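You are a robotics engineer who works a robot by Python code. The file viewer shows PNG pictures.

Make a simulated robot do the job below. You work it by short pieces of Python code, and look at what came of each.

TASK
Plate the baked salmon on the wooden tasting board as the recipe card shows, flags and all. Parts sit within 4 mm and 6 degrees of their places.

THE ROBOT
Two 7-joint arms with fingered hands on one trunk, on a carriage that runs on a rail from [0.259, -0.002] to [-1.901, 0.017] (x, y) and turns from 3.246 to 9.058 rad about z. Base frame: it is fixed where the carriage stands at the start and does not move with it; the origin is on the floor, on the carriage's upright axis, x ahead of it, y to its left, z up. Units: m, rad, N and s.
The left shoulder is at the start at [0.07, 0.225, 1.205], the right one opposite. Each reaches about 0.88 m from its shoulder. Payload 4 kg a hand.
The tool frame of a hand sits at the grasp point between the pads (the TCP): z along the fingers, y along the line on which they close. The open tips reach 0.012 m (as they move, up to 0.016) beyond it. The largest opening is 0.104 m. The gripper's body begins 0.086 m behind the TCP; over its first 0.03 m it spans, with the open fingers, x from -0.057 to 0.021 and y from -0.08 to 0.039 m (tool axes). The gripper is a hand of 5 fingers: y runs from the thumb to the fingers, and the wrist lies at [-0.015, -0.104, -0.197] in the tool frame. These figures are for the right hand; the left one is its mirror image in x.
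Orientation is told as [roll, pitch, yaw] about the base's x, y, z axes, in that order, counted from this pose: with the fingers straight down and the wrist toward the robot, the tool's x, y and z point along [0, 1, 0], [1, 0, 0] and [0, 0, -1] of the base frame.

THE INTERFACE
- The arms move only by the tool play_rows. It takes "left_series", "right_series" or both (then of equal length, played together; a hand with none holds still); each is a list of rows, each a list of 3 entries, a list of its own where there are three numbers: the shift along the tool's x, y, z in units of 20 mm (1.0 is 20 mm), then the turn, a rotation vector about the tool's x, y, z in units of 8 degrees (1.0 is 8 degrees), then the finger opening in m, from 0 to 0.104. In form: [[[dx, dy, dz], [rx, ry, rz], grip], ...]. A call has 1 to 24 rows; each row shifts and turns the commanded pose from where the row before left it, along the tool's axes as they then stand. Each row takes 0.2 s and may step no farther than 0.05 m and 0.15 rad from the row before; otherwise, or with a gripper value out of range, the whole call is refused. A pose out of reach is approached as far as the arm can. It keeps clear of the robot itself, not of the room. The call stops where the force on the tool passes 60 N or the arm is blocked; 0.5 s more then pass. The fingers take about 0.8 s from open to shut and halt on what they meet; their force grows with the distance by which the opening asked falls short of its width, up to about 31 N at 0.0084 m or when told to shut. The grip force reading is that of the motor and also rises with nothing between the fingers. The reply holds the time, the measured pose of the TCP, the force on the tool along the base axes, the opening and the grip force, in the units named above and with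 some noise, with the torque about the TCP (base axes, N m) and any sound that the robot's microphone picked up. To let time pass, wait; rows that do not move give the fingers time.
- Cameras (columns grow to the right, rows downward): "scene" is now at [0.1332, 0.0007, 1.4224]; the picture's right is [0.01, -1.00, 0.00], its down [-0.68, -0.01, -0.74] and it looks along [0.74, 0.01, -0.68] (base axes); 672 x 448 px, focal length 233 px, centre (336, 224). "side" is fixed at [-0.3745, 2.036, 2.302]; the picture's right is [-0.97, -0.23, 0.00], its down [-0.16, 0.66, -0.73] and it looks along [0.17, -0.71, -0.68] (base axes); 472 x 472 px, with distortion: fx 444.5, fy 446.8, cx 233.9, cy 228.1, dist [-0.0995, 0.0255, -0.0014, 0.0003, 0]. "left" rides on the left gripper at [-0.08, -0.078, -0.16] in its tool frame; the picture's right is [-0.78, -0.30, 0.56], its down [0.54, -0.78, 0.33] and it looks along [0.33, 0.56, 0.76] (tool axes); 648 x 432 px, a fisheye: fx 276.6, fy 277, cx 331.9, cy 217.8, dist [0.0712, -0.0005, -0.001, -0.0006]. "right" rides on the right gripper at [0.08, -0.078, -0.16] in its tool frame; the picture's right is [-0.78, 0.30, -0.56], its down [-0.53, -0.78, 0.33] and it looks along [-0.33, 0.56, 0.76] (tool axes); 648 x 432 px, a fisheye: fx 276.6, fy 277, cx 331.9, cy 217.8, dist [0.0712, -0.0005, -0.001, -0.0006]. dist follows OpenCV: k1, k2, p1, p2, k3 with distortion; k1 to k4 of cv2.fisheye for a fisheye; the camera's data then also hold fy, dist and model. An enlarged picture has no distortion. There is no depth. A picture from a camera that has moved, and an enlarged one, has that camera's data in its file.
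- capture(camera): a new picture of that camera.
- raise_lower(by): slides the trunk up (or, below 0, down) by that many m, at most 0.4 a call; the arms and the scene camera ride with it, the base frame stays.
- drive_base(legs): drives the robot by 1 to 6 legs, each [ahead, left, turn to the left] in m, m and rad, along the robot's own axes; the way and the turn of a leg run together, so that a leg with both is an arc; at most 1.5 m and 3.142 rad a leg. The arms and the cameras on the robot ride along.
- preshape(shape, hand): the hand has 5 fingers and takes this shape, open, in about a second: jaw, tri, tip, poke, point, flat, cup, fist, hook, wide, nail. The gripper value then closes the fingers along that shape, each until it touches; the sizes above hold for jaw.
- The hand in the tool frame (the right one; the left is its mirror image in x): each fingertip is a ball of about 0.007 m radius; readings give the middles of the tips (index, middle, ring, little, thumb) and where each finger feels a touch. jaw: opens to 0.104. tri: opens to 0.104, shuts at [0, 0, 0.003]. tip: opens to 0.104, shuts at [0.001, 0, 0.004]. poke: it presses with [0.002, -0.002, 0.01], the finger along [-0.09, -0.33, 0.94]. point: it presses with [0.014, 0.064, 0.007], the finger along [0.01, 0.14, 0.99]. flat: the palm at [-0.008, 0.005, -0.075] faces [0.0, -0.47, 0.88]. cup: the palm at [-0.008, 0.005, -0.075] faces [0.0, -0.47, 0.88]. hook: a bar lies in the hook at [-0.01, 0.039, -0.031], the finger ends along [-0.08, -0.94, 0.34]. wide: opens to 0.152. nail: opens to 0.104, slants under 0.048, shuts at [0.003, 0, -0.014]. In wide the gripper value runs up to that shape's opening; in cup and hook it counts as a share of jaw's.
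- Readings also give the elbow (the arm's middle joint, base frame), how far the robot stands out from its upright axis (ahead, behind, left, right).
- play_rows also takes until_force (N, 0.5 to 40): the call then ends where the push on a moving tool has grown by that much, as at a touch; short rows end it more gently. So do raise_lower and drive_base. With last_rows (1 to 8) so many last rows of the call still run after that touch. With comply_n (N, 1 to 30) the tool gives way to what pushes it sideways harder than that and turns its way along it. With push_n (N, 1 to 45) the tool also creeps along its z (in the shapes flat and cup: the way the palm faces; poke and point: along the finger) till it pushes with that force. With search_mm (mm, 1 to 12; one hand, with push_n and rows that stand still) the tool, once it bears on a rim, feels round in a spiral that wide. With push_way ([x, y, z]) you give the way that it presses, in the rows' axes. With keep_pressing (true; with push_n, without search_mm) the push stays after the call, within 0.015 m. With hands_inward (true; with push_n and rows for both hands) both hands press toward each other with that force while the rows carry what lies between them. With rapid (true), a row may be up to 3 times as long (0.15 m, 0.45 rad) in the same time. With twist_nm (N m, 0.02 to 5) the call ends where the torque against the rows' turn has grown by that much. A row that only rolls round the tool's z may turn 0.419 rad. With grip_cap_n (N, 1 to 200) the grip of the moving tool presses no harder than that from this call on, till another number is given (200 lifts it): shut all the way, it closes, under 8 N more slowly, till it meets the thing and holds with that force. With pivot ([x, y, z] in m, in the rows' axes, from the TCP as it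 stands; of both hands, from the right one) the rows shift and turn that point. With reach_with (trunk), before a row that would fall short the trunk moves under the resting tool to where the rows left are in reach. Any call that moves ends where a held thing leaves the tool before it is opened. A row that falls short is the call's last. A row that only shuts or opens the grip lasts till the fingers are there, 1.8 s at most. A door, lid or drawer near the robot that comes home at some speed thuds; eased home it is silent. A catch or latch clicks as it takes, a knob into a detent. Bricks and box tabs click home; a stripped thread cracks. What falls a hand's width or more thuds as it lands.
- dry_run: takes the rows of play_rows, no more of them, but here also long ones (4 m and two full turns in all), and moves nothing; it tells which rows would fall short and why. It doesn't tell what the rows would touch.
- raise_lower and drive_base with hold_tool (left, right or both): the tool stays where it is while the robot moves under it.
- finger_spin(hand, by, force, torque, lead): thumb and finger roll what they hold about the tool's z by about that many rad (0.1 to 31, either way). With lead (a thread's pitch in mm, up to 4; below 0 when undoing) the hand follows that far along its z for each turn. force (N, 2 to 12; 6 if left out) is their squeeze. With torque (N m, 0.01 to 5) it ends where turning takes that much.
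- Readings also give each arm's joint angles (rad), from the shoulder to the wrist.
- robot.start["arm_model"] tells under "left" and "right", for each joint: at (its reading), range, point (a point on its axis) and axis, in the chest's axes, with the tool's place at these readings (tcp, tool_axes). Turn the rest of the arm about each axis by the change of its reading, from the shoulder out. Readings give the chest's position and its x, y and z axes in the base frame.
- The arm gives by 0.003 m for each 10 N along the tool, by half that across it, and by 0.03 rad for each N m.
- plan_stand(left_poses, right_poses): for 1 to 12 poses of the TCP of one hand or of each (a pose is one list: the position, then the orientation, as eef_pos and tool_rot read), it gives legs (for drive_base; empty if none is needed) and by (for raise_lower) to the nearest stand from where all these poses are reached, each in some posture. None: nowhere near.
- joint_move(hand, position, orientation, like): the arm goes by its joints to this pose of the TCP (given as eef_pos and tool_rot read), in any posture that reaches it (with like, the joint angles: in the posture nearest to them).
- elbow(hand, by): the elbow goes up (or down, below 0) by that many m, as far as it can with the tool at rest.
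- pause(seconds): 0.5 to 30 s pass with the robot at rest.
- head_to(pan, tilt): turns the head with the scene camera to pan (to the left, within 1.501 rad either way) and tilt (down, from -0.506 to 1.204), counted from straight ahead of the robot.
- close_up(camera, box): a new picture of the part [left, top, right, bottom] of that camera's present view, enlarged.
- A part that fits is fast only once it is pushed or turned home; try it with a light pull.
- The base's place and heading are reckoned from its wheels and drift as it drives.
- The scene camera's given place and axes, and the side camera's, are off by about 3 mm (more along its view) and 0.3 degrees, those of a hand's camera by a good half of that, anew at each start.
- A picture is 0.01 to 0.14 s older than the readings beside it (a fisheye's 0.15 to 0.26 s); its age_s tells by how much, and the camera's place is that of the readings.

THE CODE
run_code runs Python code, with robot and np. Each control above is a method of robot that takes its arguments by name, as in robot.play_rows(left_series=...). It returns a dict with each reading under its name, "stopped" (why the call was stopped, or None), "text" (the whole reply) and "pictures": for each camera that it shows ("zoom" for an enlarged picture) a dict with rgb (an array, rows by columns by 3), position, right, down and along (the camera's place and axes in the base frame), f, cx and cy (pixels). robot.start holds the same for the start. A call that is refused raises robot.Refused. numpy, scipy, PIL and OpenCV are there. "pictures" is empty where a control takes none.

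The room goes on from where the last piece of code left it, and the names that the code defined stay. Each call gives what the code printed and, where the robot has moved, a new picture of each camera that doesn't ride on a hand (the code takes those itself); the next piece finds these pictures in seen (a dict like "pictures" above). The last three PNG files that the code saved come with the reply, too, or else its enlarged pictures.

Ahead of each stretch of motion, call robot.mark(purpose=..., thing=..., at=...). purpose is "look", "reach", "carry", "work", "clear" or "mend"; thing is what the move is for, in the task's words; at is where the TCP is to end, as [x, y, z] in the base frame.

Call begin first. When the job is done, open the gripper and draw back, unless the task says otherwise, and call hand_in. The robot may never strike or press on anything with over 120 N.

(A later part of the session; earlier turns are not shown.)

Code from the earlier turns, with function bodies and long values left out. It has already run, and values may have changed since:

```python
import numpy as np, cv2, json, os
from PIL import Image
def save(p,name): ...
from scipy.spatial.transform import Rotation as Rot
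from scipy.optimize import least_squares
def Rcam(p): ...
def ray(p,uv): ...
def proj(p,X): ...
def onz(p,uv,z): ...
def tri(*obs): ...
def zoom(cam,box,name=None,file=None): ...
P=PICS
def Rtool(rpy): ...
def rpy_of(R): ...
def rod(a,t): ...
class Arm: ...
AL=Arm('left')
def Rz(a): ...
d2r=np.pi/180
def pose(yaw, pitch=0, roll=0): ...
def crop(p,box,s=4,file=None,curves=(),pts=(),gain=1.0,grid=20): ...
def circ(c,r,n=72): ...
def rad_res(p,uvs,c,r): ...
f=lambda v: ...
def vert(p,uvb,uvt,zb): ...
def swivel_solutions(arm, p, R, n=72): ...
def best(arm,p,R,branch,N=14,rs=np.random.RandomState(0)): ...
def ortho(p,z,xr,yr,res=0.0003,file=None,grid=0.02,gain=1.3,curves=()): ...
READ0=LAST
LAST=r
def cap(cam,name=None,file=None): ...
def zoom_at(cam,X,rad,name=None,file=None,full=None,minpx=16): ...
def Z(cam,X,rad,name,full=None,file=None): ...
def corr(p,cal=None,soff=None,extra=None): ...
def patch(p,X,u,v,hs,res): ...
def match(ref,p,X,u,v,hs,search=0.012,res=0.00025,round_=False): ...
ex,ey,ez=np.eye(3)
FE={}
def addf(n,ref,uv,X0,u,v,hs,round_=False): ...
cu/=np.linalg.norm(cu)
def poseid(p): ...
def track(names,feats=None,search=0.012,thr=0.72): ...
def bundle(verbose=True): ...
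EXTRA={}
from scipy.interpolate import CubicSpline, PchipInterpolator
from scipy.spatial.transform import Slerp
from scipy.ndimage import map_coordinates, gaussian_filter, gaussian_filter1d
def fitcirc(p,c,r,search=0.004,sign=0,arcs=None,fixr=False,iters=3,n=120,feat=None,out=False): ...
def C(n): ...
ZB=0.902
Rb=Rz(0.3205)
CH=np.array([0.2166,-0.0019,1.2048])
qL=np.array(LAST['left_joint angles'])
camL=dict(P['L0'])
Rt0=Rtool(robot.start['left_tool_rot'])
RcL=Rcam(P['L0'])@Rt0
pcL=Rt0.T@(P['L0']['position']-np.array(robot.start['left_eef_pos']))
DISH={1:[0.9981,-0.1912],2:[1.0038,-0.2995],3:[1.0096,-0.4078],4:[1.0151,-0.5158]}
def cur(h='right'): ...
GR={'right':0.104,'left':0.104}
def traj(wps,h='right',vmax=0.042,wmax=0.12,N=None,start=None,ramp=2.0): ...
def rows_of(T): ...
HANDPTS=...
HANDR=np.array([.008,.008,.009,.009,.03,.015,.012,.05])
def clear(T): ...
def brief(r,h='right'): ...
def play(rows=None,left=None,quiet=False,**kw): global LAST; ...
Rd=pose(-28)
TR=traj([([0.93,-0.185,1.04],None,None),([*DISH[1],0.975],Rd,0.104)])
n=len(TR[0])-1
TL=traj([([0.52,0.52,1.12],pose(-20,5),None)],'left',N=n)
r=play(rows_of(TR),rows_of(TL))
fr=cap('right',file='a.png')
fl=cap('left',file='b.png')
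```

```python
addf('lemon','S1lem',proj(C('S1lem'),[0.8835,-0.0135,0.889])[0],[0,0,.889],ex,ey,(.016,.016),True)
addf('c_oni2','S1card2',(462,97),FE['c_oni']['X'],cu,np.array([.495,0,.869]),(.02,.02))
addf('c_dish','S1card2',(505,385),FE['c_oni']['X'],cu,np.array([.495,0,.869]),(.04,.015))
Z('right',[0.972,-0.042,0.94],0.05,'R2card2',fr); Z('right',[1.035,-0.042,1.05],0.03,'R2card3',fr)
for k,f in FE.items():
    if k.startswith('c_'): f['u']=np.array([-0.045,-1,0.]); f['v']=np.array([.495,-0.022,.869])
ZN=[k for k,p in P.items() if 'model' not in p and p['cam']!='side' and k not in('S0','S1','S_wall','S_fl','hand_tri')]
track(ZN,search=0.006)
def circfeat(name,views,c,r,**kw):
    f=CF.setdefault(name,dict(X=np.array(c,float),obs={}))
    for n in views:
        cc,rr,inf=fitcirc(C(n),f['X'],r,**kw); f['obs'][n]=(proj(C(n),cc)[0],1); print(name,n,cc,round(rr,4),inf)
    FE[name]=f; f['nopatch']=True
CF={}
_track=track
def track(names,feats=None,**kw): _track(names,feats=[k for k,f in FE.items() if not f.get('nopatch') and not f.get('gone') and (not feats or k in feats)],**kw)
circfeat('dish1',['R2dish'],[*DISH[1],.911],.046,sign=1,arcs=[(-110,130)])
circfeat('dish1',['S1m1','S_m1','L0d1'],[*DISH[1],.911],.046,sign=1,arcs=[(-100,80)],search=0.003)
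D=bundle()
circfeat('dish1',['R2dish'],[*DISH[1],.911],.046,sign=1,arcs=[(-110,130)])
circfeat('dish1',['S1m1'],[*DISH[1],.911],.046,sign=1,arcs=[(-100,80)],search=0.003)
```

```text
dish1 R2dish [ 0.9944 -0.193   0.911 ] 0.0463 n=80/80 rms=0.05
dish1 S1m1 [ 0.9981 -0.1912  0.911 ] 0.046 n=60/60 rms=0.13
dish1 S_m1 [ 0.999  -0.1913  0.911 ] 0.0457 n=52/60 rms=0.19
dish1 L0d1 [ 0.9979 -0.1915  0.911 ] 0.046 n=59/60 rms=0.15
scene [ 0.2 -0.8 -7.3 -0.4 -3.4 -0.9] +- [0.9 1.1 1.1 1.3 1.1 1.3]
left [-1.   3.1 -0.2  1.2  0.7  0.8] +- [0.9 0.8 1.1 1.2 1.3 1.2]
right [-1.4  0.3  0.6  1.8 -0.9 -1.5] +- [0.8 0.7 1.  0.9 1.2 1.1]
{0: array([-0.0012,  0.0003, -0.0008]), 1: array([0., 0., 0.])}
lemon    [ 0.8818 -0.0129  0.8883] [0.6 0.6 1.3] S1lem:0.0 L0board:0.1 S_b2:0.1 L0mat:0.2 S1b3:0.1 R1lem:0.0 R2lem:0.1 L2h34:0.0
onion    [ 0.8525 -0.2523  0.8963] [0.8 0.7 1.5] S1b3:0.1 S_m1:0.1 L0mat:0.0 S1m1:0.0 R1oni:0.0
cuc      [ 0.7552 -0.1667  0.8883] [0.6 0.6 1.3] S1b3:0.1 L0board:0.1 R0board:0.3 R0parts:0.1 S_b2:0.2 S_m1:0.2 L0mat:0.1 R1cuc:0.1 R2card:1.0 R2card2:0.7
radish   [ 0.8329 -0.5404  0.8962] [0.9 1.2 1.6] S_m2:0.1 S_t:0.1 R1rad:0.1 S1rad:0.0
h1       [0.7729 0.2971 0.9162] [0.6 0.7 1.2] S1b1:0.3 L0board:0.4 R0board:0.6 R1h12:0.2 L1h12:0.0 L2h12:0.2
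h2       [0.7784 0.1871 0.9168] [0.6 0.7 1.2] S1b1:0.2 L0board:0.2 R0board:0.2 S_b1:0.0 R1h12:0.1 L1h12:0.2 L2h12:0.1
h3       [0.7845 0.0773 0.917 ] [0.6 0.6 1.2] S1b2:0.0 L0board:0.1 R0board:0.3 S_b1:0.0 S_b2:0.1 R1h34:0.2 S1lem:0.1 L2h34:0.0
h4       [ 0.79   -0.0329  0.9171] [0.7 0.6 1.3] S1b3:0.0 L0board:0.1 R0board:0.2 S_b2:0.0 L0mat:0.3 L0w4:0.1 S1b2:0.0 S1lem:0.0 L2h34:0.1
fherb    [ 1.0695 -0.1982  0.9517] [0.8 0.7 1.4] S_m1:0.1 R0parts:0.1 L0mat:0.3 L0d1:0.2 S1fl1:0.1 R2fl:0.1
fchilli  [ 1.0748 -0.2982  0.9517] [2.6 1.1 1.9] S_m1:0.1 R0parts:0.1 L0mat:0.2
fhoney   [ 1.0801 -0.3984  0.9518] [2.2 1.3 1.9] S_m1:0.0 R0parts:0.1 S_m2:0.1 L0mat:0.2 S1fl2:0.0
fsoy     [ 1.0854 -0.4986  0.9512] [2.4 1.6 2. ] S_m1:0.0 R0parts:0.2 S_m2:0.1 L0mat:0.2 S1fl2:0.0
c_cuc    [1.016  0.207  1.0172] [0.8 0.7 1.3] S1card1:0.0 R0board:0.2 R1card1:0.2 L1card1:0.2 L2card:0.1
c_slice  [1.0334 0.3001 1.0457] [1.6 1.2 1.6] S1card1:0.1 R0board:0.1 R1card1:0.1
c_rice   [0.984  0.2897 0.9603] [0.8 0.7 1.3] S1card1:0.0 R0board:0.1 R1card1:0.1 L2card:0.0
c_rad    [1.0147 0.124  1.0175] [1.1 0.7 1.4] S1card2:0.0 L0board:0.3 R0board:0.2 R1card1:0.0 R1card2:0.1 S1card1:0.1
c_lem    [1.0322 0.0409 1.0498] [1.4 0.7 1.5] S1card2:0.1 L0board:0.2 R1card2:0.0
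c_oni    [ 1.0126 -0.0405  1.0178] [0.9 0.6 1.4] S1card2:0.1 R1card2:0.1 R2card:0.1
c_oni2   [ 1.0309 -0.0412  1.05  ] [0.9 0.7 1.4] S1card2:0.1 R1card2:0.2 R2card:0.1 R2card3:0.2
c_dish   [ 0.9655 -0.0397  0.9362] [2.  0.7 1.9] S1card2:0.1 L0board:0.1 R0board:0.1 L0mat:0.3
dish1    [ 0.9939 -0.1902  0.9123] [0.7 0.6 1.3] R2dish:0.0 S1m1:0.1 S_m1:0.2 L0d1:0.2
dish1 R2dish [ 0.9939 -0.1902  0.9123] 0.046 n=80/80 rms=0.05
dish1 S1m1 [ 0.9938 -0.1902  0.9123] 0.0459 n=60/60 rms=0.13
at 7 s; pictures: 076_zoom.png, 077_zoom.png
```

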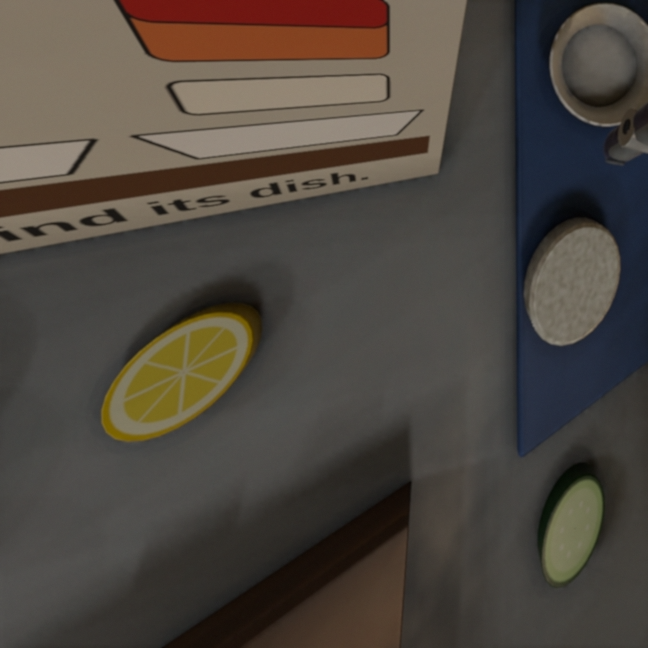

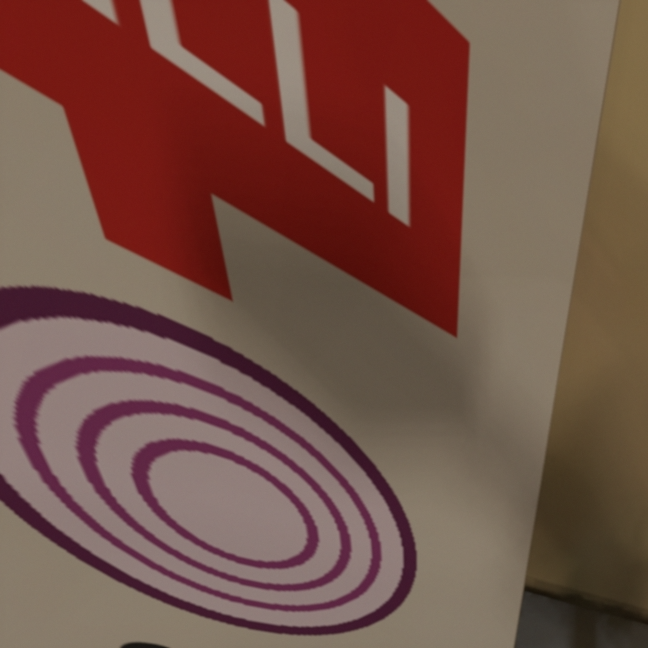

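```python
Rr=Rtool(READ0['right_tool_rot']); pr=np.array(READ0['right_eef_pos']); P['R0hand']['stand']=0; P['hand_tri']['stand']=0
c0=lambda n: corr(P[n],soff=np.zeros(3))
for nm,a,b in [('idxDIP',(199,280),(307,117)),('idxPIP',(217,255),(347,99)),('thIP',(297,367),(203,501))]:
    X,e=tri((c0('hand_tri'),a),(c0('R0hand'),b)); print(nm,Rr.T@(X-pr),e)
def ball(c,r,p):
    d=np.array(c)-p['position']; d/=np.linalg.norm(d); a=np.cross(d,[0,0,1.]); a/=np.linalg.norm(a); b=np.cross(d,a); t=np.linspace(0,2*np.pi,24,endpoint=False)
    return c+r*(np.outer(np.cos(t),a)+np.outer(np.sin(t),b))
def tips(r=None,h='right'):
    r=r or LAST; return np.array(r[h+'_eef_pos'])+np.array(r[h+'_fingertips'])@Rtool(r[h+'_tool_rot']).T
T=tips(); Z('right',T[0],0.025,'tmp1',fr); Z('right',T[4],0.025,'tmp2',fr)
o1=crop(C('tmp1'),(0,0,648,648),1,curves=[ball(T[i],.007,C('tmp1')) for i in (0,1)],gain=1.6,grid=0); o2=crop(C('tmp2'),(0,0,648,648),1,curves=[ball(T[4],.007,C('tmp2'))],gain=1.6,grid=0)
Image.fromarray(np.hstack([o1,o2])).save('a.png')
Z('scene',(T[0]+T[4])/2,0.09,'tmp3'); crop(C('tmp3'),(0,0,672,448),1.6,'b.png',curves=[ball(T[i],.007,C('tmp3')) for i in (0,1,4)],gain=1.4,grid=0)
```

```text
idxDIP [ 0.0153  0.0533 -0.0114] [0.00016429943165290585, 0.00016429943165284527]
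idxPIP [ 0.0167  0.0457 -0.035 ] [0.00022896973339466792, 0.00022896973339463567]
thIP [ 0.0097 -0.054  -0.0175] [0.0006133360101409687, 0.0006133360101409656]
at 7 s; pictures: a.png, b.png
```

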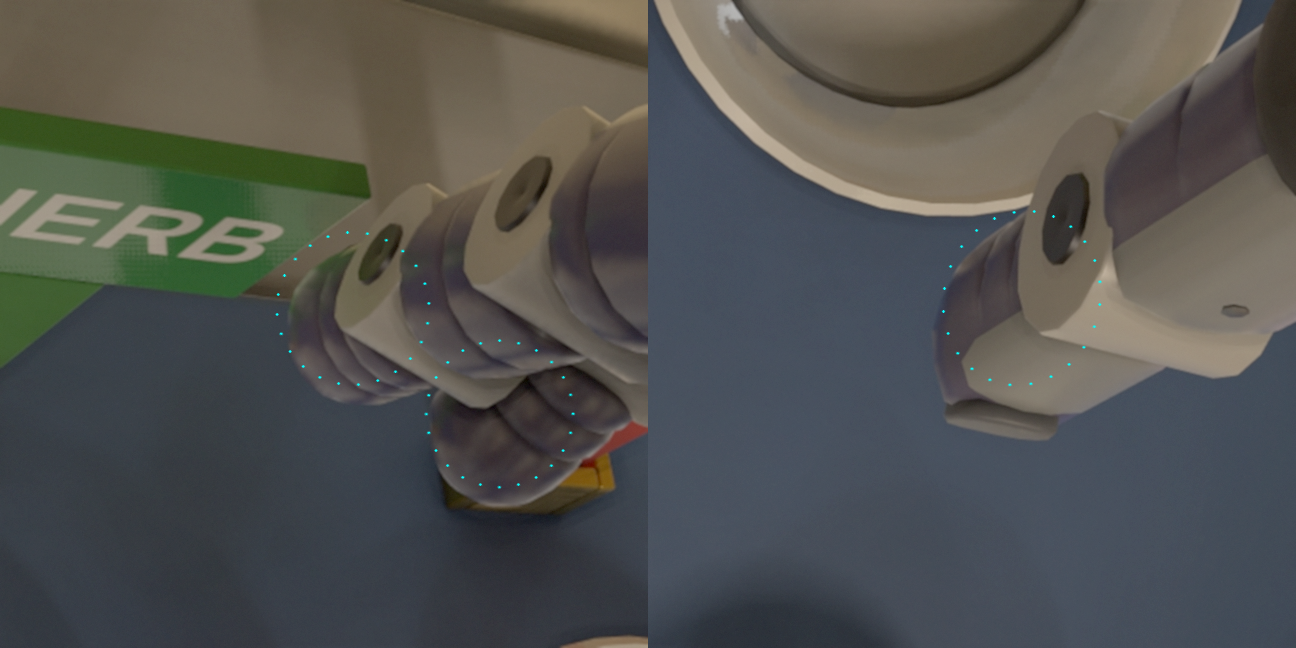

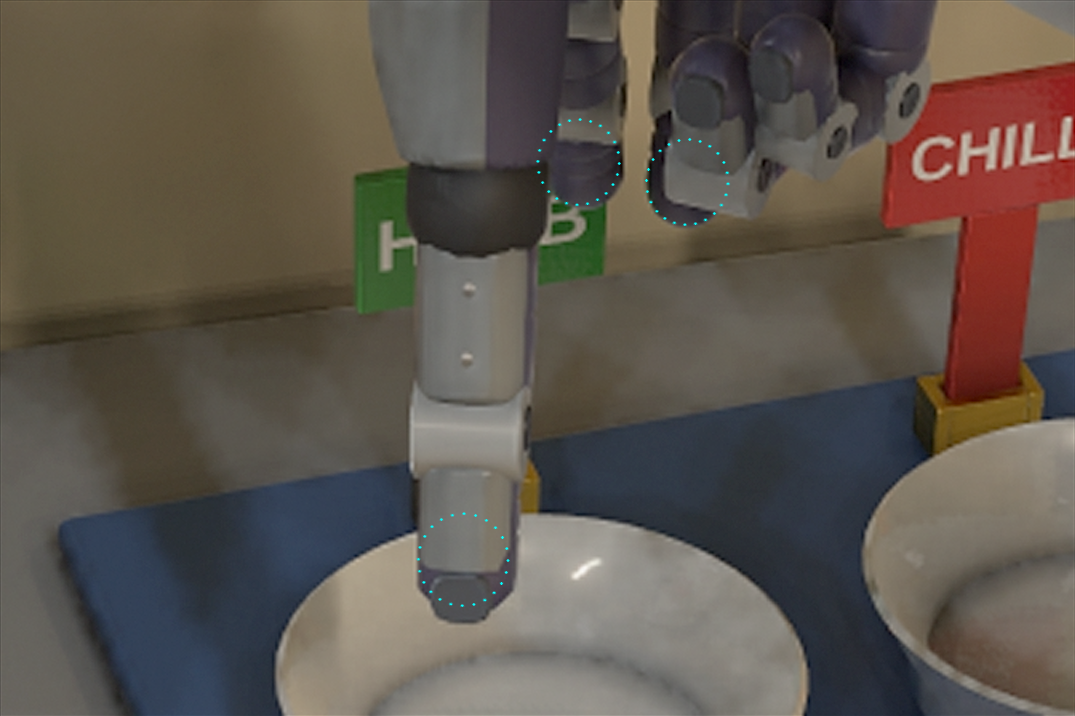

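```python
def line(p,R=None,g=None,**kw):
    return rows_of(traj([(p,R,g)],**kw))
def hold(g,n=1): return [[[0,0,0],[0,0,0],g] for _ in range(n)]
def touch(r=None):
    r=r or LAST; print('   tips',r['right_fingertips'][0],r['right_fingertips'][1],r['right_fingertips'][4],{k:v for k,v in r.items() if 'touch' in k or 'feel' in k or 'sound' in k})
g=np.array([0.9939,-0.1902,0.9098])+Rd@[0.0006,0.0004,0]
r=play(line(g,Rd,0.104,vmax=0.02),until_force=3)
if not r['stopped']:
    r=play(hold(0.07,2),grip_cap_n=10); touch(); print(r.keys())
fr=cap('right'); Z('right',cur()[0],0.066,'R3dish',fr,'a.png'); Z('scene',cur()[0],0.08,'tmp3',None,'b.png')
```

```text
t=10.4 stopped: None | pos [0.995, -0.1913, 0.9084] rpy [  0.1  -0.1 -28.1] F [0.8, -0.1, 0.0] w 0.1019 gf 0.1 
   q [1.115, 0.827, -1.121, 1.292, -2.503, 1.361, -1.876] el [0.6426, -0.3496, 1.1069] chest z 1.2067
    right joints allow a turn about the tool's z of: [1.222, -0.873]
t=11.8 stopped: None | pos [0.9951, -0.1914, 0.9088] rpy [  0.1  -0.2 -28.1] F [0.4, 0.3, -0.4] w 0.0816 gf 10.1 
   q [1.115, 0.827, -1.121, 1.292, -2.503, 1.361, -1.876] el [0.6426, -0.3496, 1.1069] chest z 1.2067
    right_mean force: [-0.16, -0.15, -0.23] / right_touch: [[0.0087, 0.0449, -0.0039], [-0.0083, 0.0423, 0.0014], -, -, [0.0002, -0.0449, -0.0037]] / right joints allow a turn about the tool's z of: [1.222, -0.873]
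   tips [0.0086, 0.0485, 0.0041] [-0.0084, 0.0475, 0.0039] [-0.0003, -0.0496, 0.0036] {'right_touch': [[0.0087, 0.0449, -0.0039], [-0.0083, 0.0423, 0.0014], None, None, [0.0002, -0.0449, -0.0037]]}
dict_keys(['stopped', 'text', 'time', 'left_eef_pos', 'left_tool_rot', 'left_force', 'left_mean force', 'left_moment', 'left_gripper_width', 'left_grip_force', 'left_shape', 'left_fingertips', 'left_joint angles', 'left_elbow', 'right_eef_pos', 'right_tool_rot', 'right_force', 'right_mean force', 'right_moment', 'right_gripper_width', 'right_grip_force', 'right_shape', 'right_fingertips', 'right_touch', 'right_joint angles', 'right_elbow', "right joints allow a turn about the tool's z of", 'trunk travel left (down, up)', 'robot x, y, heading', 'stands out', 'chest position', 'chest axes', 'head pan, tilt', 'pictures'])
at 12 s; pictures: scene, side, a.png, b.png
```

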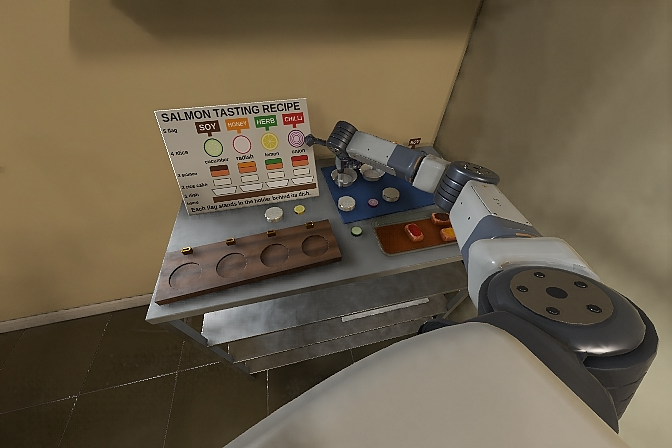

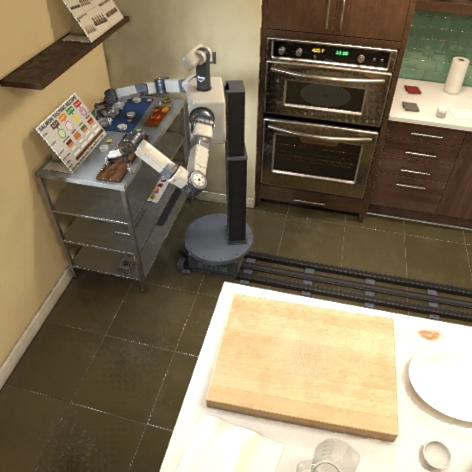

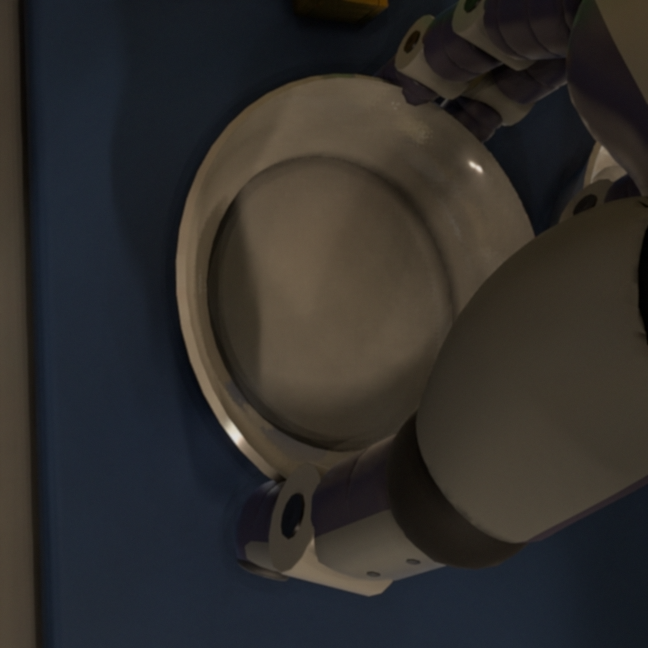

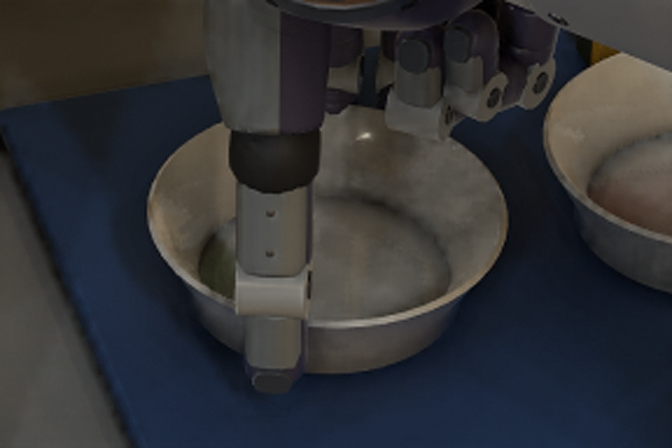

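```python
def intool(X,r=None):
    r=r or LAST; return Rtool(r['right_tool_rot']).T@(np.array(X)-np.array(r['right_eef_pos']))
c,rr,inf=fitcirc(C('R3dish'),[0.994,-0.190,0.9124],0.046,0.003,sign=1,arcs=[(-20,130)]); print(c,rr,inf,intool(c))
def go(T,show=True,**kw):
    rows=rows_of(T); cl=clear(T); d=robot.dry_run(right_series=rows[:24])['text'].split('\n')[0]
    print('rows',len(rows),cl,d)
    assert len(rows)<=24 and min(cl.values())>0.012 and d.startswith('every row'),'not played'
    return play(rows,**kw)
p0,_=cur(); Rp=pose(38)
T=traj([(p0+[-0.004,0,0.035],Rd,None),([0.86,-0.11,0.985],None,None),([0.73,0.22,0.985],None,None),([0.7035,0.2915,0.96],Rp,None),([0.7035,0.294,0.945],Rp,None)])
robot.mark(purpose='carry',thing='dish',at=[0.7035,0.294,0.918])
r=go(T); touch()
fr=cap('right',file='a.png'); Z('right',cur()[0]-[0,0,0.02],0.075,'R4dish',fr,'b.png'); Z('left',cur()[0]-[0,0,0.02],0.085,'L4dish',None,'c.png')
```

```text
[ 0.994  -0.1893  0.9124] 0.046013234809423945 n=47/50 rms=0.11 [ 0.0014 -0.0019 -0.0036]
rows 18 {'card': 0.04, 'wall': 0.378, 'back': 0.111} every row is in reach
t=15.9 stopped: None | pos [0.7015, 0.2947, 0.9481] rpy [ 0.5  0.3 38. ] F [0.4, 0.0, -0.5] w 0.0814 gf 10.3 
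   q [1.223, 0.072, -1.344, 1.553, -2.482, 1.426, -2.084] el [0.6617, -0.0978, 1.0937] chest z 1.2068
    right_touch: [[0.0082, 0.045, -0.0037], [-0.009, 0.0411, 0.0024], -, -, [0.0001, -0.0453, -0.0029]] / right joints allow a turn about the tool's z of: [1.396, -0.698]
   tips [0.0086, 0.0485, 0.0041] [-0.0084, 0.0475, 0.0039] [-0.0003, -0.0496, 0.0036] {'right_touch': [[0.0082, 0.045, -0.0037], [-0.009, 0.0411, 0.0024], None, None, [0.0001, -0.0453, -0.0029]]}
at 16 s; pictures: scene, side, a.png, b.png, c.png
```

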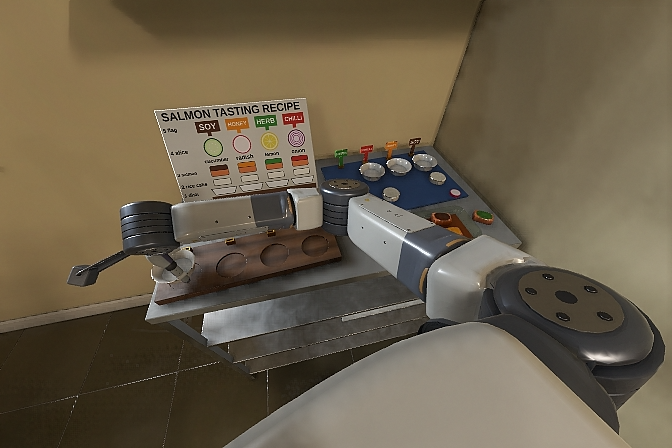

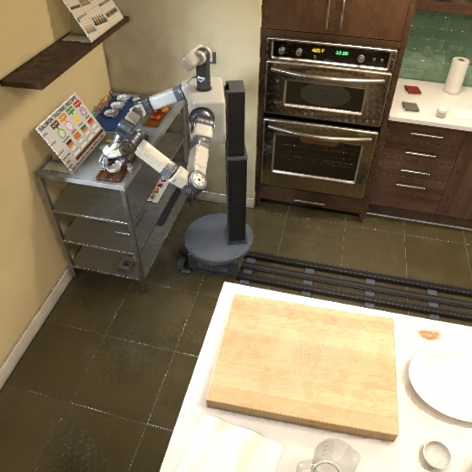

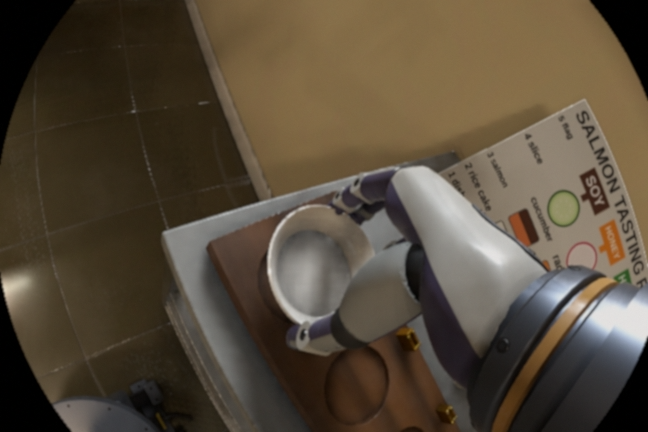

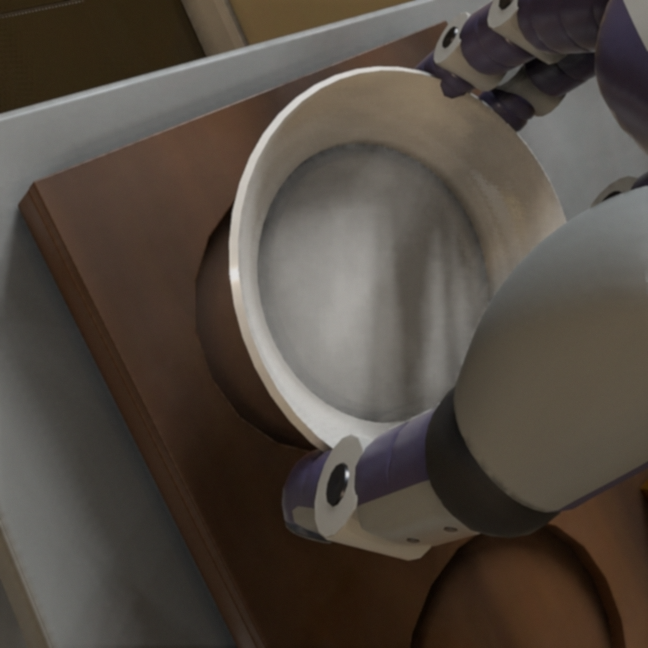

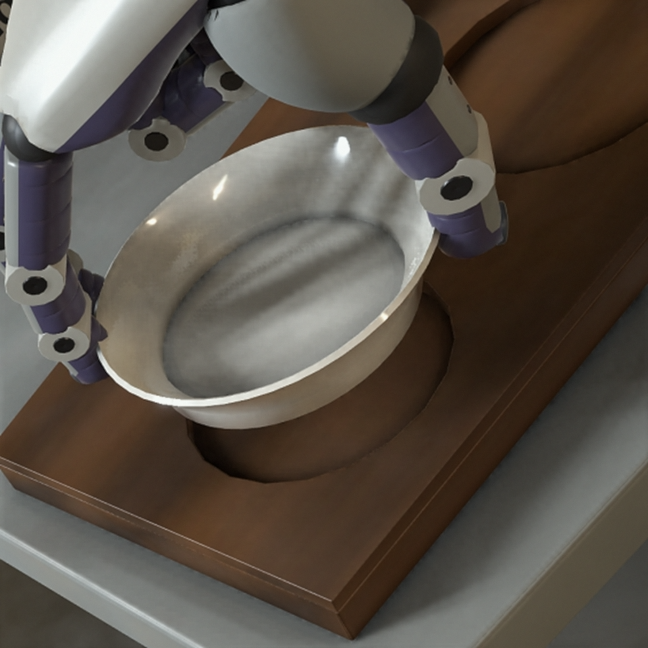

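```python
def basis(n):
    n=np.array(n,float)/np.linalg.norm(n); a=ex-n*(ex@n); a/=np.linalg.norm(a); return a,np.cross(n,a),n
def circ3(c,n,r,N=90):
    a,b,n=basis(n); t=np.linspace(0,2*np.pi,N,endpoint=False); return np.array(c)+r*(np.outer(np.cos(t),a)+np.outer(np.sin(t),b))
def edges(p,pts,nrm,search,sign=0,feat=None,sig=4):
    im=np.asarray(p['rgb']).astype(np.float32); im=np.log(im+15) if feat is None else feat(im)[...,None]
    im=gaussian_filter(im,(0.8,0.8,0)); H,W=im.shape[:2]; s=np.arange(-search,search+1e-9,0.00005)
    Wp=pts[:,None,:]+nrm[:,None,:]*s[None,:,None]; uv=proj(p,Wp.reshape(-1,3))
    ok=((uv[:,0]>1)&(uv[:,0]<W-2)&(uv[:,1]>1)&(uv[:,1]<H-2)).reshape(len(pts),-1).all(1)
    V=np.stack([map_coordinates(im[...,k],[uv[:,1],uv[:,0]],order=1,mode='nearest') for k in range(im.shape[2])],-1).reshape(len(pts),len(s),-1)
    G=-gaussian_filter1d(V,sig,axis=1,order=1,mode='nearest'); G=np.linalg.norm(G,axis=2) if sign==0 else sign*G.mean(2)
    j=G.argmax(1); g=G.max(1); ok&=(j>0)&(j<len(s)-1)&(g>0.15*np.percentile(g,75))
    return (pts+nrm*s[j][:,None])[ok]
def fit3(views,c,r,n=(0,0,1),searches=(0.005,0.003,0.0015,0.001),sign=1,ztie=None,tilt_sd=0.3,feat=None):
    """views: list of (picture, arcs in degrees or None)"""
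    v=np.r_[c,n[0]/n[2],n[1]/n[2]]
    for sr in searches:
        O=[];Dd=[]
        for p,arcs in views:
            a,b,nn=basis([v[3],v[4],1]); th=np.array([t for t in np.arange(0,360,3.) if not arcs or any(((t-x)%360)<=((y-x)%360) for x,y in arcs)])*d2r
            U=np.outer(np.cos(th),a)+np.outer(np.sin(th),b); E=edges(p,v[:3]+r*U,U,sr,sign,feat)
            O.append(np.tile(p['position'],(len(E),1))); Dd.append(E-p['position'])
        cnt=[len(o) for o in O]; O=np.vstack(O); Dd=np.vstack(Dd)
        def f(v):
            nn=np.array([v[3],v[4],1]); X=O+Dd*(((v[:3]-O)@nn)/(Dd@nn))[:,None]
            return np.r_[(np.linalg.norm(X-v[:3],axis=1)-r)/0.00025,v[3:]/tilt_sd,[(v[2]-ztie[0])/ztie[1]] if ztie else []]
        v=least_squares(f,v,loss='soft_l1',x_scale=[1e-3]*3+[.02]*2).x; v=least_squares(f,v,loss='cauchy',x_scale=[1e-3]*3+[.02]*2).x
    e=np.abs(f(v)[:len(O)]); nn=np.array([v[3],v[4],1]); nn/=np.linalg.norm(nn)
    return v[:3],nn,'inliers %s of %s, tilt %.1f deg'%([int((x<1.6).sum()) for x in np.split(e,np.cumsum(cnt)[:-1])],cnt,np.degrees(np.arccos(nn[2])))
for k,(X,rad) in {'h2':([.778,.187,.917],.03),'h3':([.784,.077,.917],.03),'w2':([.709,.184,.902],.05),'card':([1.016,.207,1.017],.05)}.items(): Z('right',X,rad,'R4'+k,fr)
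ZN=['R4h2','R4h3','R4card']; track(ZN,search=0.005)
circfeat('w2',['S1b1','L1h12','R1h12','R4w2','S_b1'],[.709,.184,.902],.0372,search=0.003)
circfeat('w4',['S1b2','R1h34','L0w4','S_b2'],[.719,-.036,.902],.0372,search=0.003)
circfeat('w1',['S1b1','L1h12','R1h12'],[.7035,.294,.902],.0372,search=0.003)
circfeat('w3',['S1b2','R1h34','S_b2'],[.714,.074,.902],.0372,search=0.003)
for n in ('R2card','R2card2'): FE['cuc']['obs'].pop(n,None)
D=bundle()
p0,Rn=cur(); c=p0+Rn@[0.001,-0.001,-0.0036]
for vs in ([(C('R4dish'),[(45,215)])],[(C('R4dish'),[(45,215)]),(C('L4dish'),[(250,20)])]):
    cc,nn,inf=fit3(vs,c,0.046,searches=(0.008,0.004,0.002,0.001)); print(cc,nn,inf,intool(cc),Rn.T@nn)
o1=crop(C('R4dish'),(0,0,648,648),1,curves=[circ3(cc,nn,.046),circ(FE['w1']['X'],.0372)],grid=0); o2=crop(C('L4dish'),(0,0,648,648),1,curves=[circ3(cc,nn,.046),circ(FE['w1']['X'],.0372)],grid=0)
Image.fromarray(np.hstack([o1,o2])).save('a.png')
```

```text
w2 S1b1 [0.7079 0.184  0.902 ] 0.0374 n=94/120 rms=0.15
w2 L1h12 [0.7089 0.1849 0.902 ] 0.0372 n=85/120 rms=0.15
w2 R1h12 [0.7084 0.184  0.902 ] 0.0372 n=95/120 rms=0.16
w2 R4w2 [0.7065 0.1828 0.902 ] 0.0369 n=98/120 rms=0.16
w2 S_b1 [0.7074 0.1841 0.902 ] 0.0373 n=83/120 rms=0.15
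w4 S1b2 [ 0.7184 -0.0359  0.902 ] 0.0373 n=109/120 rms=0.16
w4 R1h34 [ 0.7191 -0.0358  0.902 ] 0.0372 n=82/120 rms=0.15
w4 L0w4 [ 0.7184 -0.0356  0.902 ] 0.0372 n=115/120 rms=0.15
w4 S_b2 [ 0.7177 -0.0359  0.902 ] 0.0373 n=109/120 rms=0.17
w1 S1b1 [0.7026 0.294  0.902 ] 0.0375 n=80/120 rms=0.16
w1 L1h12 [0.7037 0.2947 0.902 ] 0.0373 n=119/120 rms=0.15
w1 R1h12 [0.7032 0.2937 0.902 ] 0.0372 n=49/120 rms=0.17
w3 S1b2 [0.7131 0.074  0.902 ] 0.0373 n=102/120 rms=0.16
w3 R1h34 [0.7138 0.074  0.902 ] 0.0372 n=63/120 rms=0.16
w3 S_b2 [0.7125 0.0741 0.902 ] 0.0373 n=93/120 rms=0.16
scene [ 0.5 -1.8 -6.1  0.3 -4.5  1.2] +- [0.8 1.1 1.  1.3 1.  1.1]
left [-0.1  2.4  0.2  2.  -0.6  2.2] +- [0.8 0.7 1.  1.1 1.2 1. ]
right [-1.  -0.4  1.6  2.2 -1.6  0.5] +- [0.7 0.6 1.  0.9 0.9 0.8]
{0: array([-0.0007,  0.0002, -0.0008]), 1: array([0., 0., 0.])}
lemon    [ 0.8823 -0.0141  0.8882] [0.5 0.5 1.2] S1lem:0.0 L0board:0.1 S_b2:0.1 L0mat:0.2 S1b3:0.1 R1lem:0.0 R2lem:0.1 L2h34:0.1
onion    [ 0.8533 -0.2532  0.8966] [0.8 0.6 1.4] S1b3:0.1 S_m1:0.0 L0mat:0.0 S1m1:0.0 R1oni:0.0
cuc      [ 0.756  -0.1678  0.8885] [0.6 0.5 1.3] S1b3:0.1 L0board:0.1 R0board:0.4 R0parts:0.1 S_b2:0.1 S_m1:0.1 L0mat:0.0 R1cuc:0.1
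radish   [ 0.8339 -0.541   0.8972] [0.9 1.1 1.6] S_m2:0.1 S_t:0.1 R1rad:0.2 S1rad:0.1
h1       [0.7732 0.2956 0.9154] [0.6 0.6 1.2] S1b1:0.3 L0board:0.5 R0board:0.5 R1h12:0.2 L1h12:0.1 L2h12:0.2
h2       [0.7787 0.1856 0.9164] [0.6 0.5 1.2] S1b1:0.2 L0board:0.3 R0board:0.2 S_b1:0.0 R1h12:0.1 L1h12:0.2 L2h12:0.2 R4h2:0.0
h3       [0.785  0.0761 0.9167] [0.5 0.5 1.2] S1b2:0.0 L0board:0.2 R0board:0.3 S_b1:0.0 S_b2:0.0 R1h34:0.2 S1lem:0.1 L2h34:0.3 R4h3:0.1
h4       [ 0.7905 -0.034   0.9171] [0.6 0.5 1.3] S1b3:0.0 L0board:0.1 R0board:0.1 S_b2:0.0 L0mat:0.3 L0w4:0.1 S1b2:0.1 S1lem:0.0 L2h34:0.0
fherb    [ 1.07   -0.1989  0.9516] [0.7 0.7 1.4] S_m1:0.1 R0parts:0.1 L0mat:0.3 L0d1:0.2 S1fl1:0.0 R2fl:0.1
fchilli  [ 1.0753 -0.2987  0.9519] [2.6 1.1 1.9] S_m1:0.1 R0parts:0.1 L0mat:0.3
fhoney   [ 1.0808 -0.3988  0.9522] [2.2 1.3 1.8] S_m1:0.0 R0parts:0.2 S_m2:0.1 L0mat:0.3 S1fl2:0.0
fsoy     [ 1.0861 -0.4989  0.9518] [2.4 1.6 1.9] S_m1:0.1 R0parts:0.3 S_m2:0.1 L0mat:0.4 S1fl2:0.0
c_cuc    [1.0162 0.2059 1.0165] [0.8 0.6 1.2] S1card1:0.1 R0board:0.3 R1card1:0.2 L1card1:0.3 L2card:0.3 R4card:0.2
c_slice  [1.0336 0.2991 1.0446] [1.5 1.1 1.5] S1card1:0.1 R0board:0.1 R1card1:0.1
c_rice   [0.9843 0.2886 0.9594] [0.8 0.6 1.3] S1card1:0.0 R0board:0.1 R1card1:0.2 L2card:0.1
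c_rad    [1.015  0.1231 1.0168] [1.1 0.7 1.4] S1card2:0.0 L0board:0.4 R0board:0.1 R1card1:0.0 R1card2:0.1 S1card1:0.1
c_lem    [1.0326 0.0402 1.0494] [1.4 0.7 1.5] S1card2:0.1 L0board:0.2 R1card2:0.0
c_oni    [ 1.0133 -0.0412  1.0173] [0.9 0.6 1.4] S1card2:0.0 R1card2:0.1 R2card:0.1
c_oni2   [ 1.0317 -0.0419  1.0495] [0.9 0.6 1.3] S1card2:0.1 R1card2:0.2 R2card:0.1 R2card3:0.2
c_dish   [ 0.966  -0.0407  0.936 ] [2.  0.7 1.9] S1card2:0.1 L0board:0.1 R0board:0.1 L0mat:0.3
dish1    [ 0.9945 -0.191   0.9123] [0.6 0.6 1.3] R2dish:0.0 S1m1:0.1 S_m1:0.2 L0d1:0.2
w2       [0.709  0.1829 0.9007] [0.5 0.5 1.2] S1b1:0.0 L1h12:0.3 R1h12:0.1 R4w2:0.2 S_b1:0.1
w4       [ 0.7198 -0.0372  0.9009] [0.6 0.5 1.3] S1b2:0.0 R1h34:0.3 L0w4:0.2 S_b2:0.1
w1       [0.704  0.2932 0.8999] [0.6 0.6 1.3] S1b1:0.0 L1h12:0.1 R1h12:0.1
w3       [0.7146 0.0729 0.9005] [0.6 0.5 1.3] S1b2:0.1 R1h34:0.1 S_b2:0.0
[0.7018 0.2949 0.9504] [ 0.0154 -0.0236  0.9996] inliers [51] of [52], tilt 1.6 deg [-0.      0.0004 -0.0023] [-0.0191 -0.0083 -0.9998]
[0.7021 0.2949 0.951 ] [-0.01   -0.0067  0.9999] inliers [50, 27] of [52, 32], tilt 0.7 deg [-0.0002  0.0005 -0.0029] [ 0.0099 -0.018  -0.9998]
at 16 s; pictures: a.png
```

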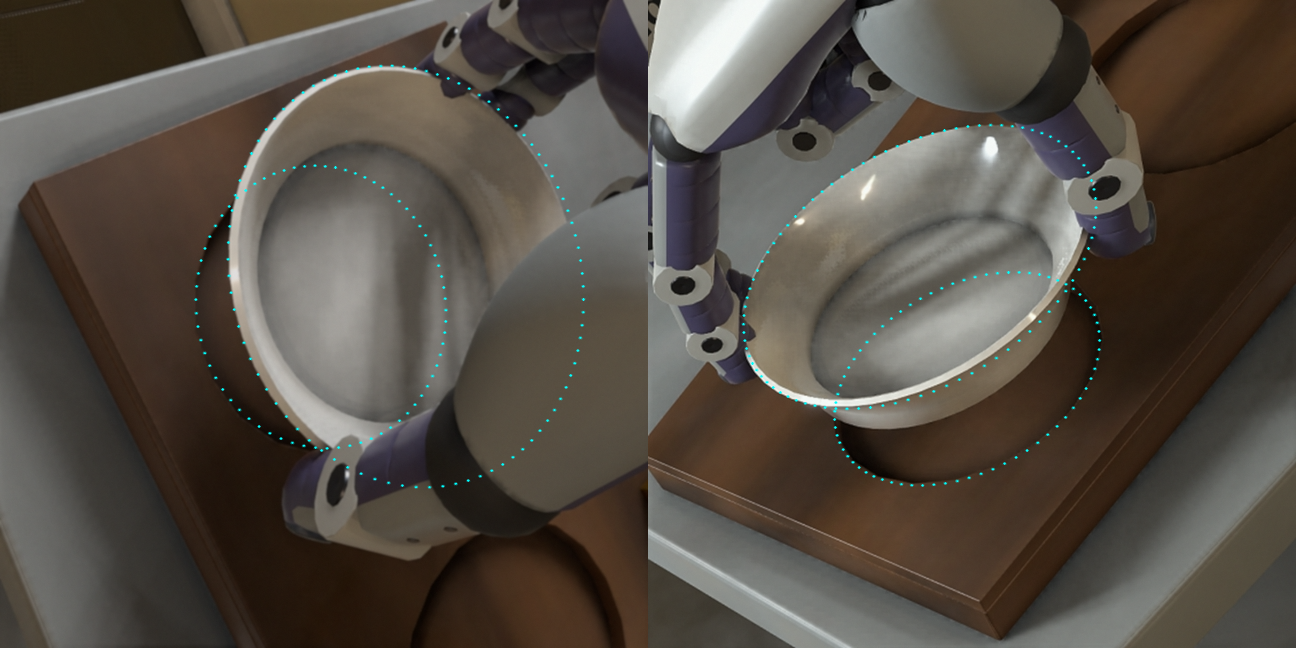

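```python
p0,Rn=cur(); off=np.array([0.7020,0.2949])-p0[:2]; tgt=np.r_[FE['w1']['X'][:2]-off,0.9245]; print(tgt)
r=play(rows_of(traj([(np.r_[tgt[:2],0.935],Rp,None),(tgt,Rp,None)],vmax=0.012,ramp=1)),until_force=3)
print('err',(cur()[0]-tgt)*1000)
```

```text
[0.7035 0.293  0.9245]
t=17.4 stopped: None | pos [0.7027, 0.2946, 0.9222] rpy [ 0.1 -0.1 38.6] F [0.8, 0.4, -1.5] w 0.0808 gf 9.5 
   q [1.194, 0.08, -1.381, 1.539, -2.515, 1.375, -2.08] el [0.6568, -0.0995, 1.0853] chest z 1.2068
    right_touch: [[0.0086, 0.0452, -0.0041], [-0.0087, 0.0416, 0.0021], -, -, [-0.0016, -0.0456, -0.0032]] / right joints allow a turn about the tool's z of: [1.396, -0.698]
err [-0.8065  1.5829 -2.3   ]
at 17 s; pictures: scene, side
```

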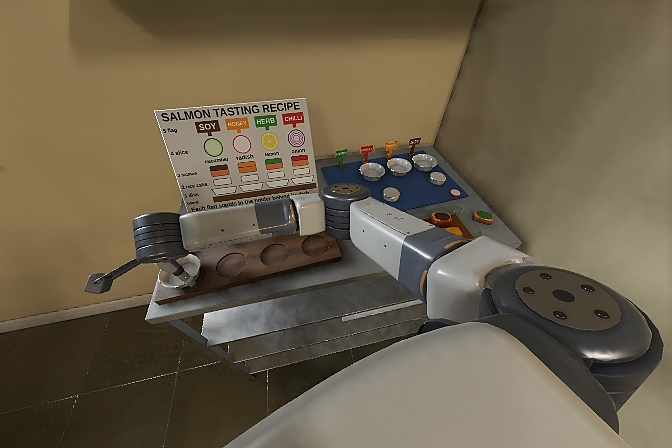

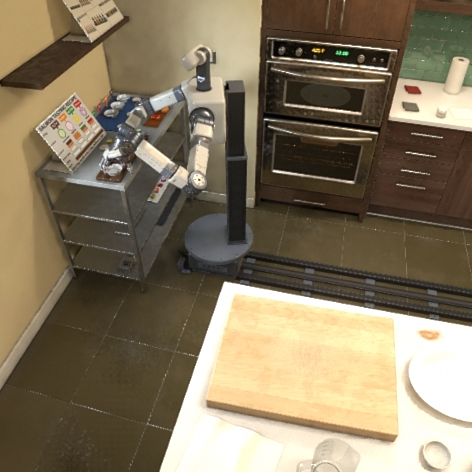

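```python
def rel(ds,g=None,h='right'):
    R=cur(h)[1]; return [[(R.T@np.array(d,float)/0.02).tolist(),[0,0,0],GR[h] if g is None else g] for d in ds]
e=tgt-cur()[0]
r=play(rel([[e[0],e[1],0],[0,0,-.001]]+[[0,0,-.002]]*4),until_force=2.5); touch()
print('err',(cur()[0]-tgt)*1000)
Z('left',cur()[0]-[0,0,0.01],0.065,'tmp',None,'a.png')
```

```text
t=19.5 stopped: stopped in row 6 (right hand): the force on the tool changed by as much as was asked; the commanded pose now lies on the row's line, as far along as the tool got | pos [0.7035, 0.2926, 0.9166] rpy [ 0.  -0.1 38.6] F [0.0, 1.0, 0.3] w 0.0799 gf 10.8 
   q [1.187, 0.087, -1.389, 1.539, -2.52, 1.365, -2.075] el [0.6588, -0.1043, 1.0799] chest z 1.2068
    right_touch: [[0.0084, 0.0451, -0.0044], [-0.0083, 0.0421, 0.0007], -, -, [-0.0001, -0.0451, -0.0034]] / right joints allow a turn about the tool's z of: [1.396, -0.698] / stopped in row 6 (right hand): the force on the tool changed by as much as was asked; the commanded pose now lies on the row's line, as far along as the tool got
   tips [0.0087, 0.0467, 0.0037] [-0.0087, 0.0464, 0.0029] [-0.0003, -0.0496, 0.0036] {'right_touch': [[0.0084, 0.0451, -0.0044], [-0.0083, 0.0421, 0.0007], None, None, [-0.0001, -0.0451, -0.0034]]}
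err [-0.0065 -0.4171 -7.9   ]
at 19 s; pictures: scene, side, a.png
```

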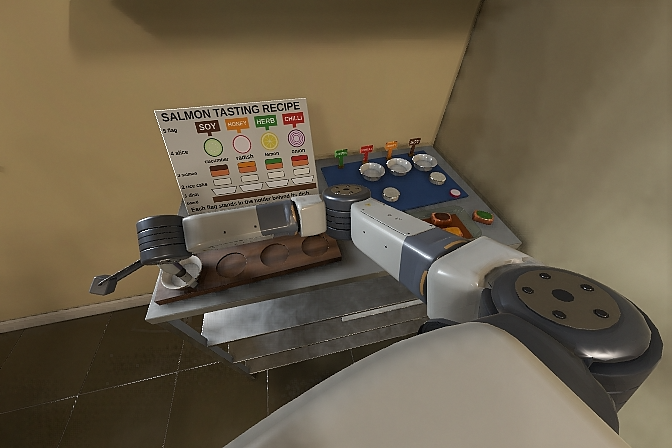

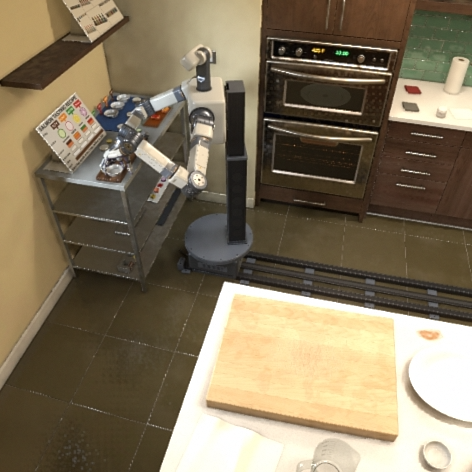

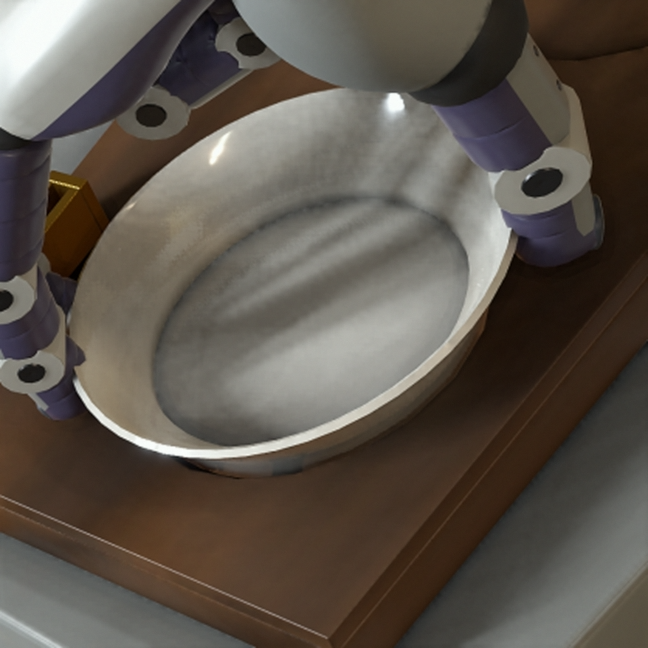

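```python
import re
def drytips(d):
    t=robot.dry_run(right_series=[[list(np.array(d,float)/0.02),[0,0,0],GR['right']]])['text']
    l=[x for x in t.split('\n') if x.startswith('right fingertips')]
    return (np.array(json.loads(l[0].split('): ')[1])) if l else None),t
a,t=drytips([0,0,0]); print(t); print((a-tips())*1000)
for d in ([0,0,-1.5],[0,-1.5,0]):
    b,t=drytips(d); print(t)
    if b is not None: print((b-a).mean(0)/1.5, cur()[1]@np.array(d)/1.5)
```

```text
every row is in reach
right fingertips at the last pose, as now bent (base frame): [[0.735, 0.327, 0.913], [0.746, 0.312, 0.914], [0.716, 0.269, 0.983], [0.723, 0.259, 0.988], [0.665, 0.26, 0.914]]
[[ 0.4388 -1.5461  0.0533]
 [ 0.8142 -2.7632  0.2536]
 [ 0.3553 -1.5603  0.1042]
 [ 0.6662 -2.057   0.3049]
 [ 0.064  -1.4117  1.0496]]
right hand would fall short: row 1 (row 1: the arm would meet the robot's body; short by 0.986 m and 0.0 rad; no clear posture reaches the last pose from here; with reach_with the robot looks for a place from which the rows are in reach)
right fingertips at the last pose, as now bent (base frame): [[0.728, 0.333, 2.413], [0.738, 0.318, 2.414], [0.709, 0.275, 2.483], [0.715, 0.265, 2.488], [0.657, 0.266, 2.414]]
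[-0.0051  0.004   1.    ] [-0.0008 -0.0006  1.    ]
right hand would fall short: row 1 (row 1: joint 4 at its end (1 is at the shoulder); short by 1.202 m and 0.0 rad; no clear posture reaches the last pose from here; with reach_with the robot looks for a place from which the rows are in reach)
right fingertips at the last pose, as now bent (base frame): [[-0.443, -0.602, 0.91], [-0.432, -0.616, 0.911], [-0.462, -0.66, 0.981], [-0.455, -0.67, 0.986], [-0.513, -0.669, 0.911]]
[-0.7853 -0.6192 -0.0017] [-0.7813 -0.6241 -0.001 ]
at 19 s; pictures: scene, side
```

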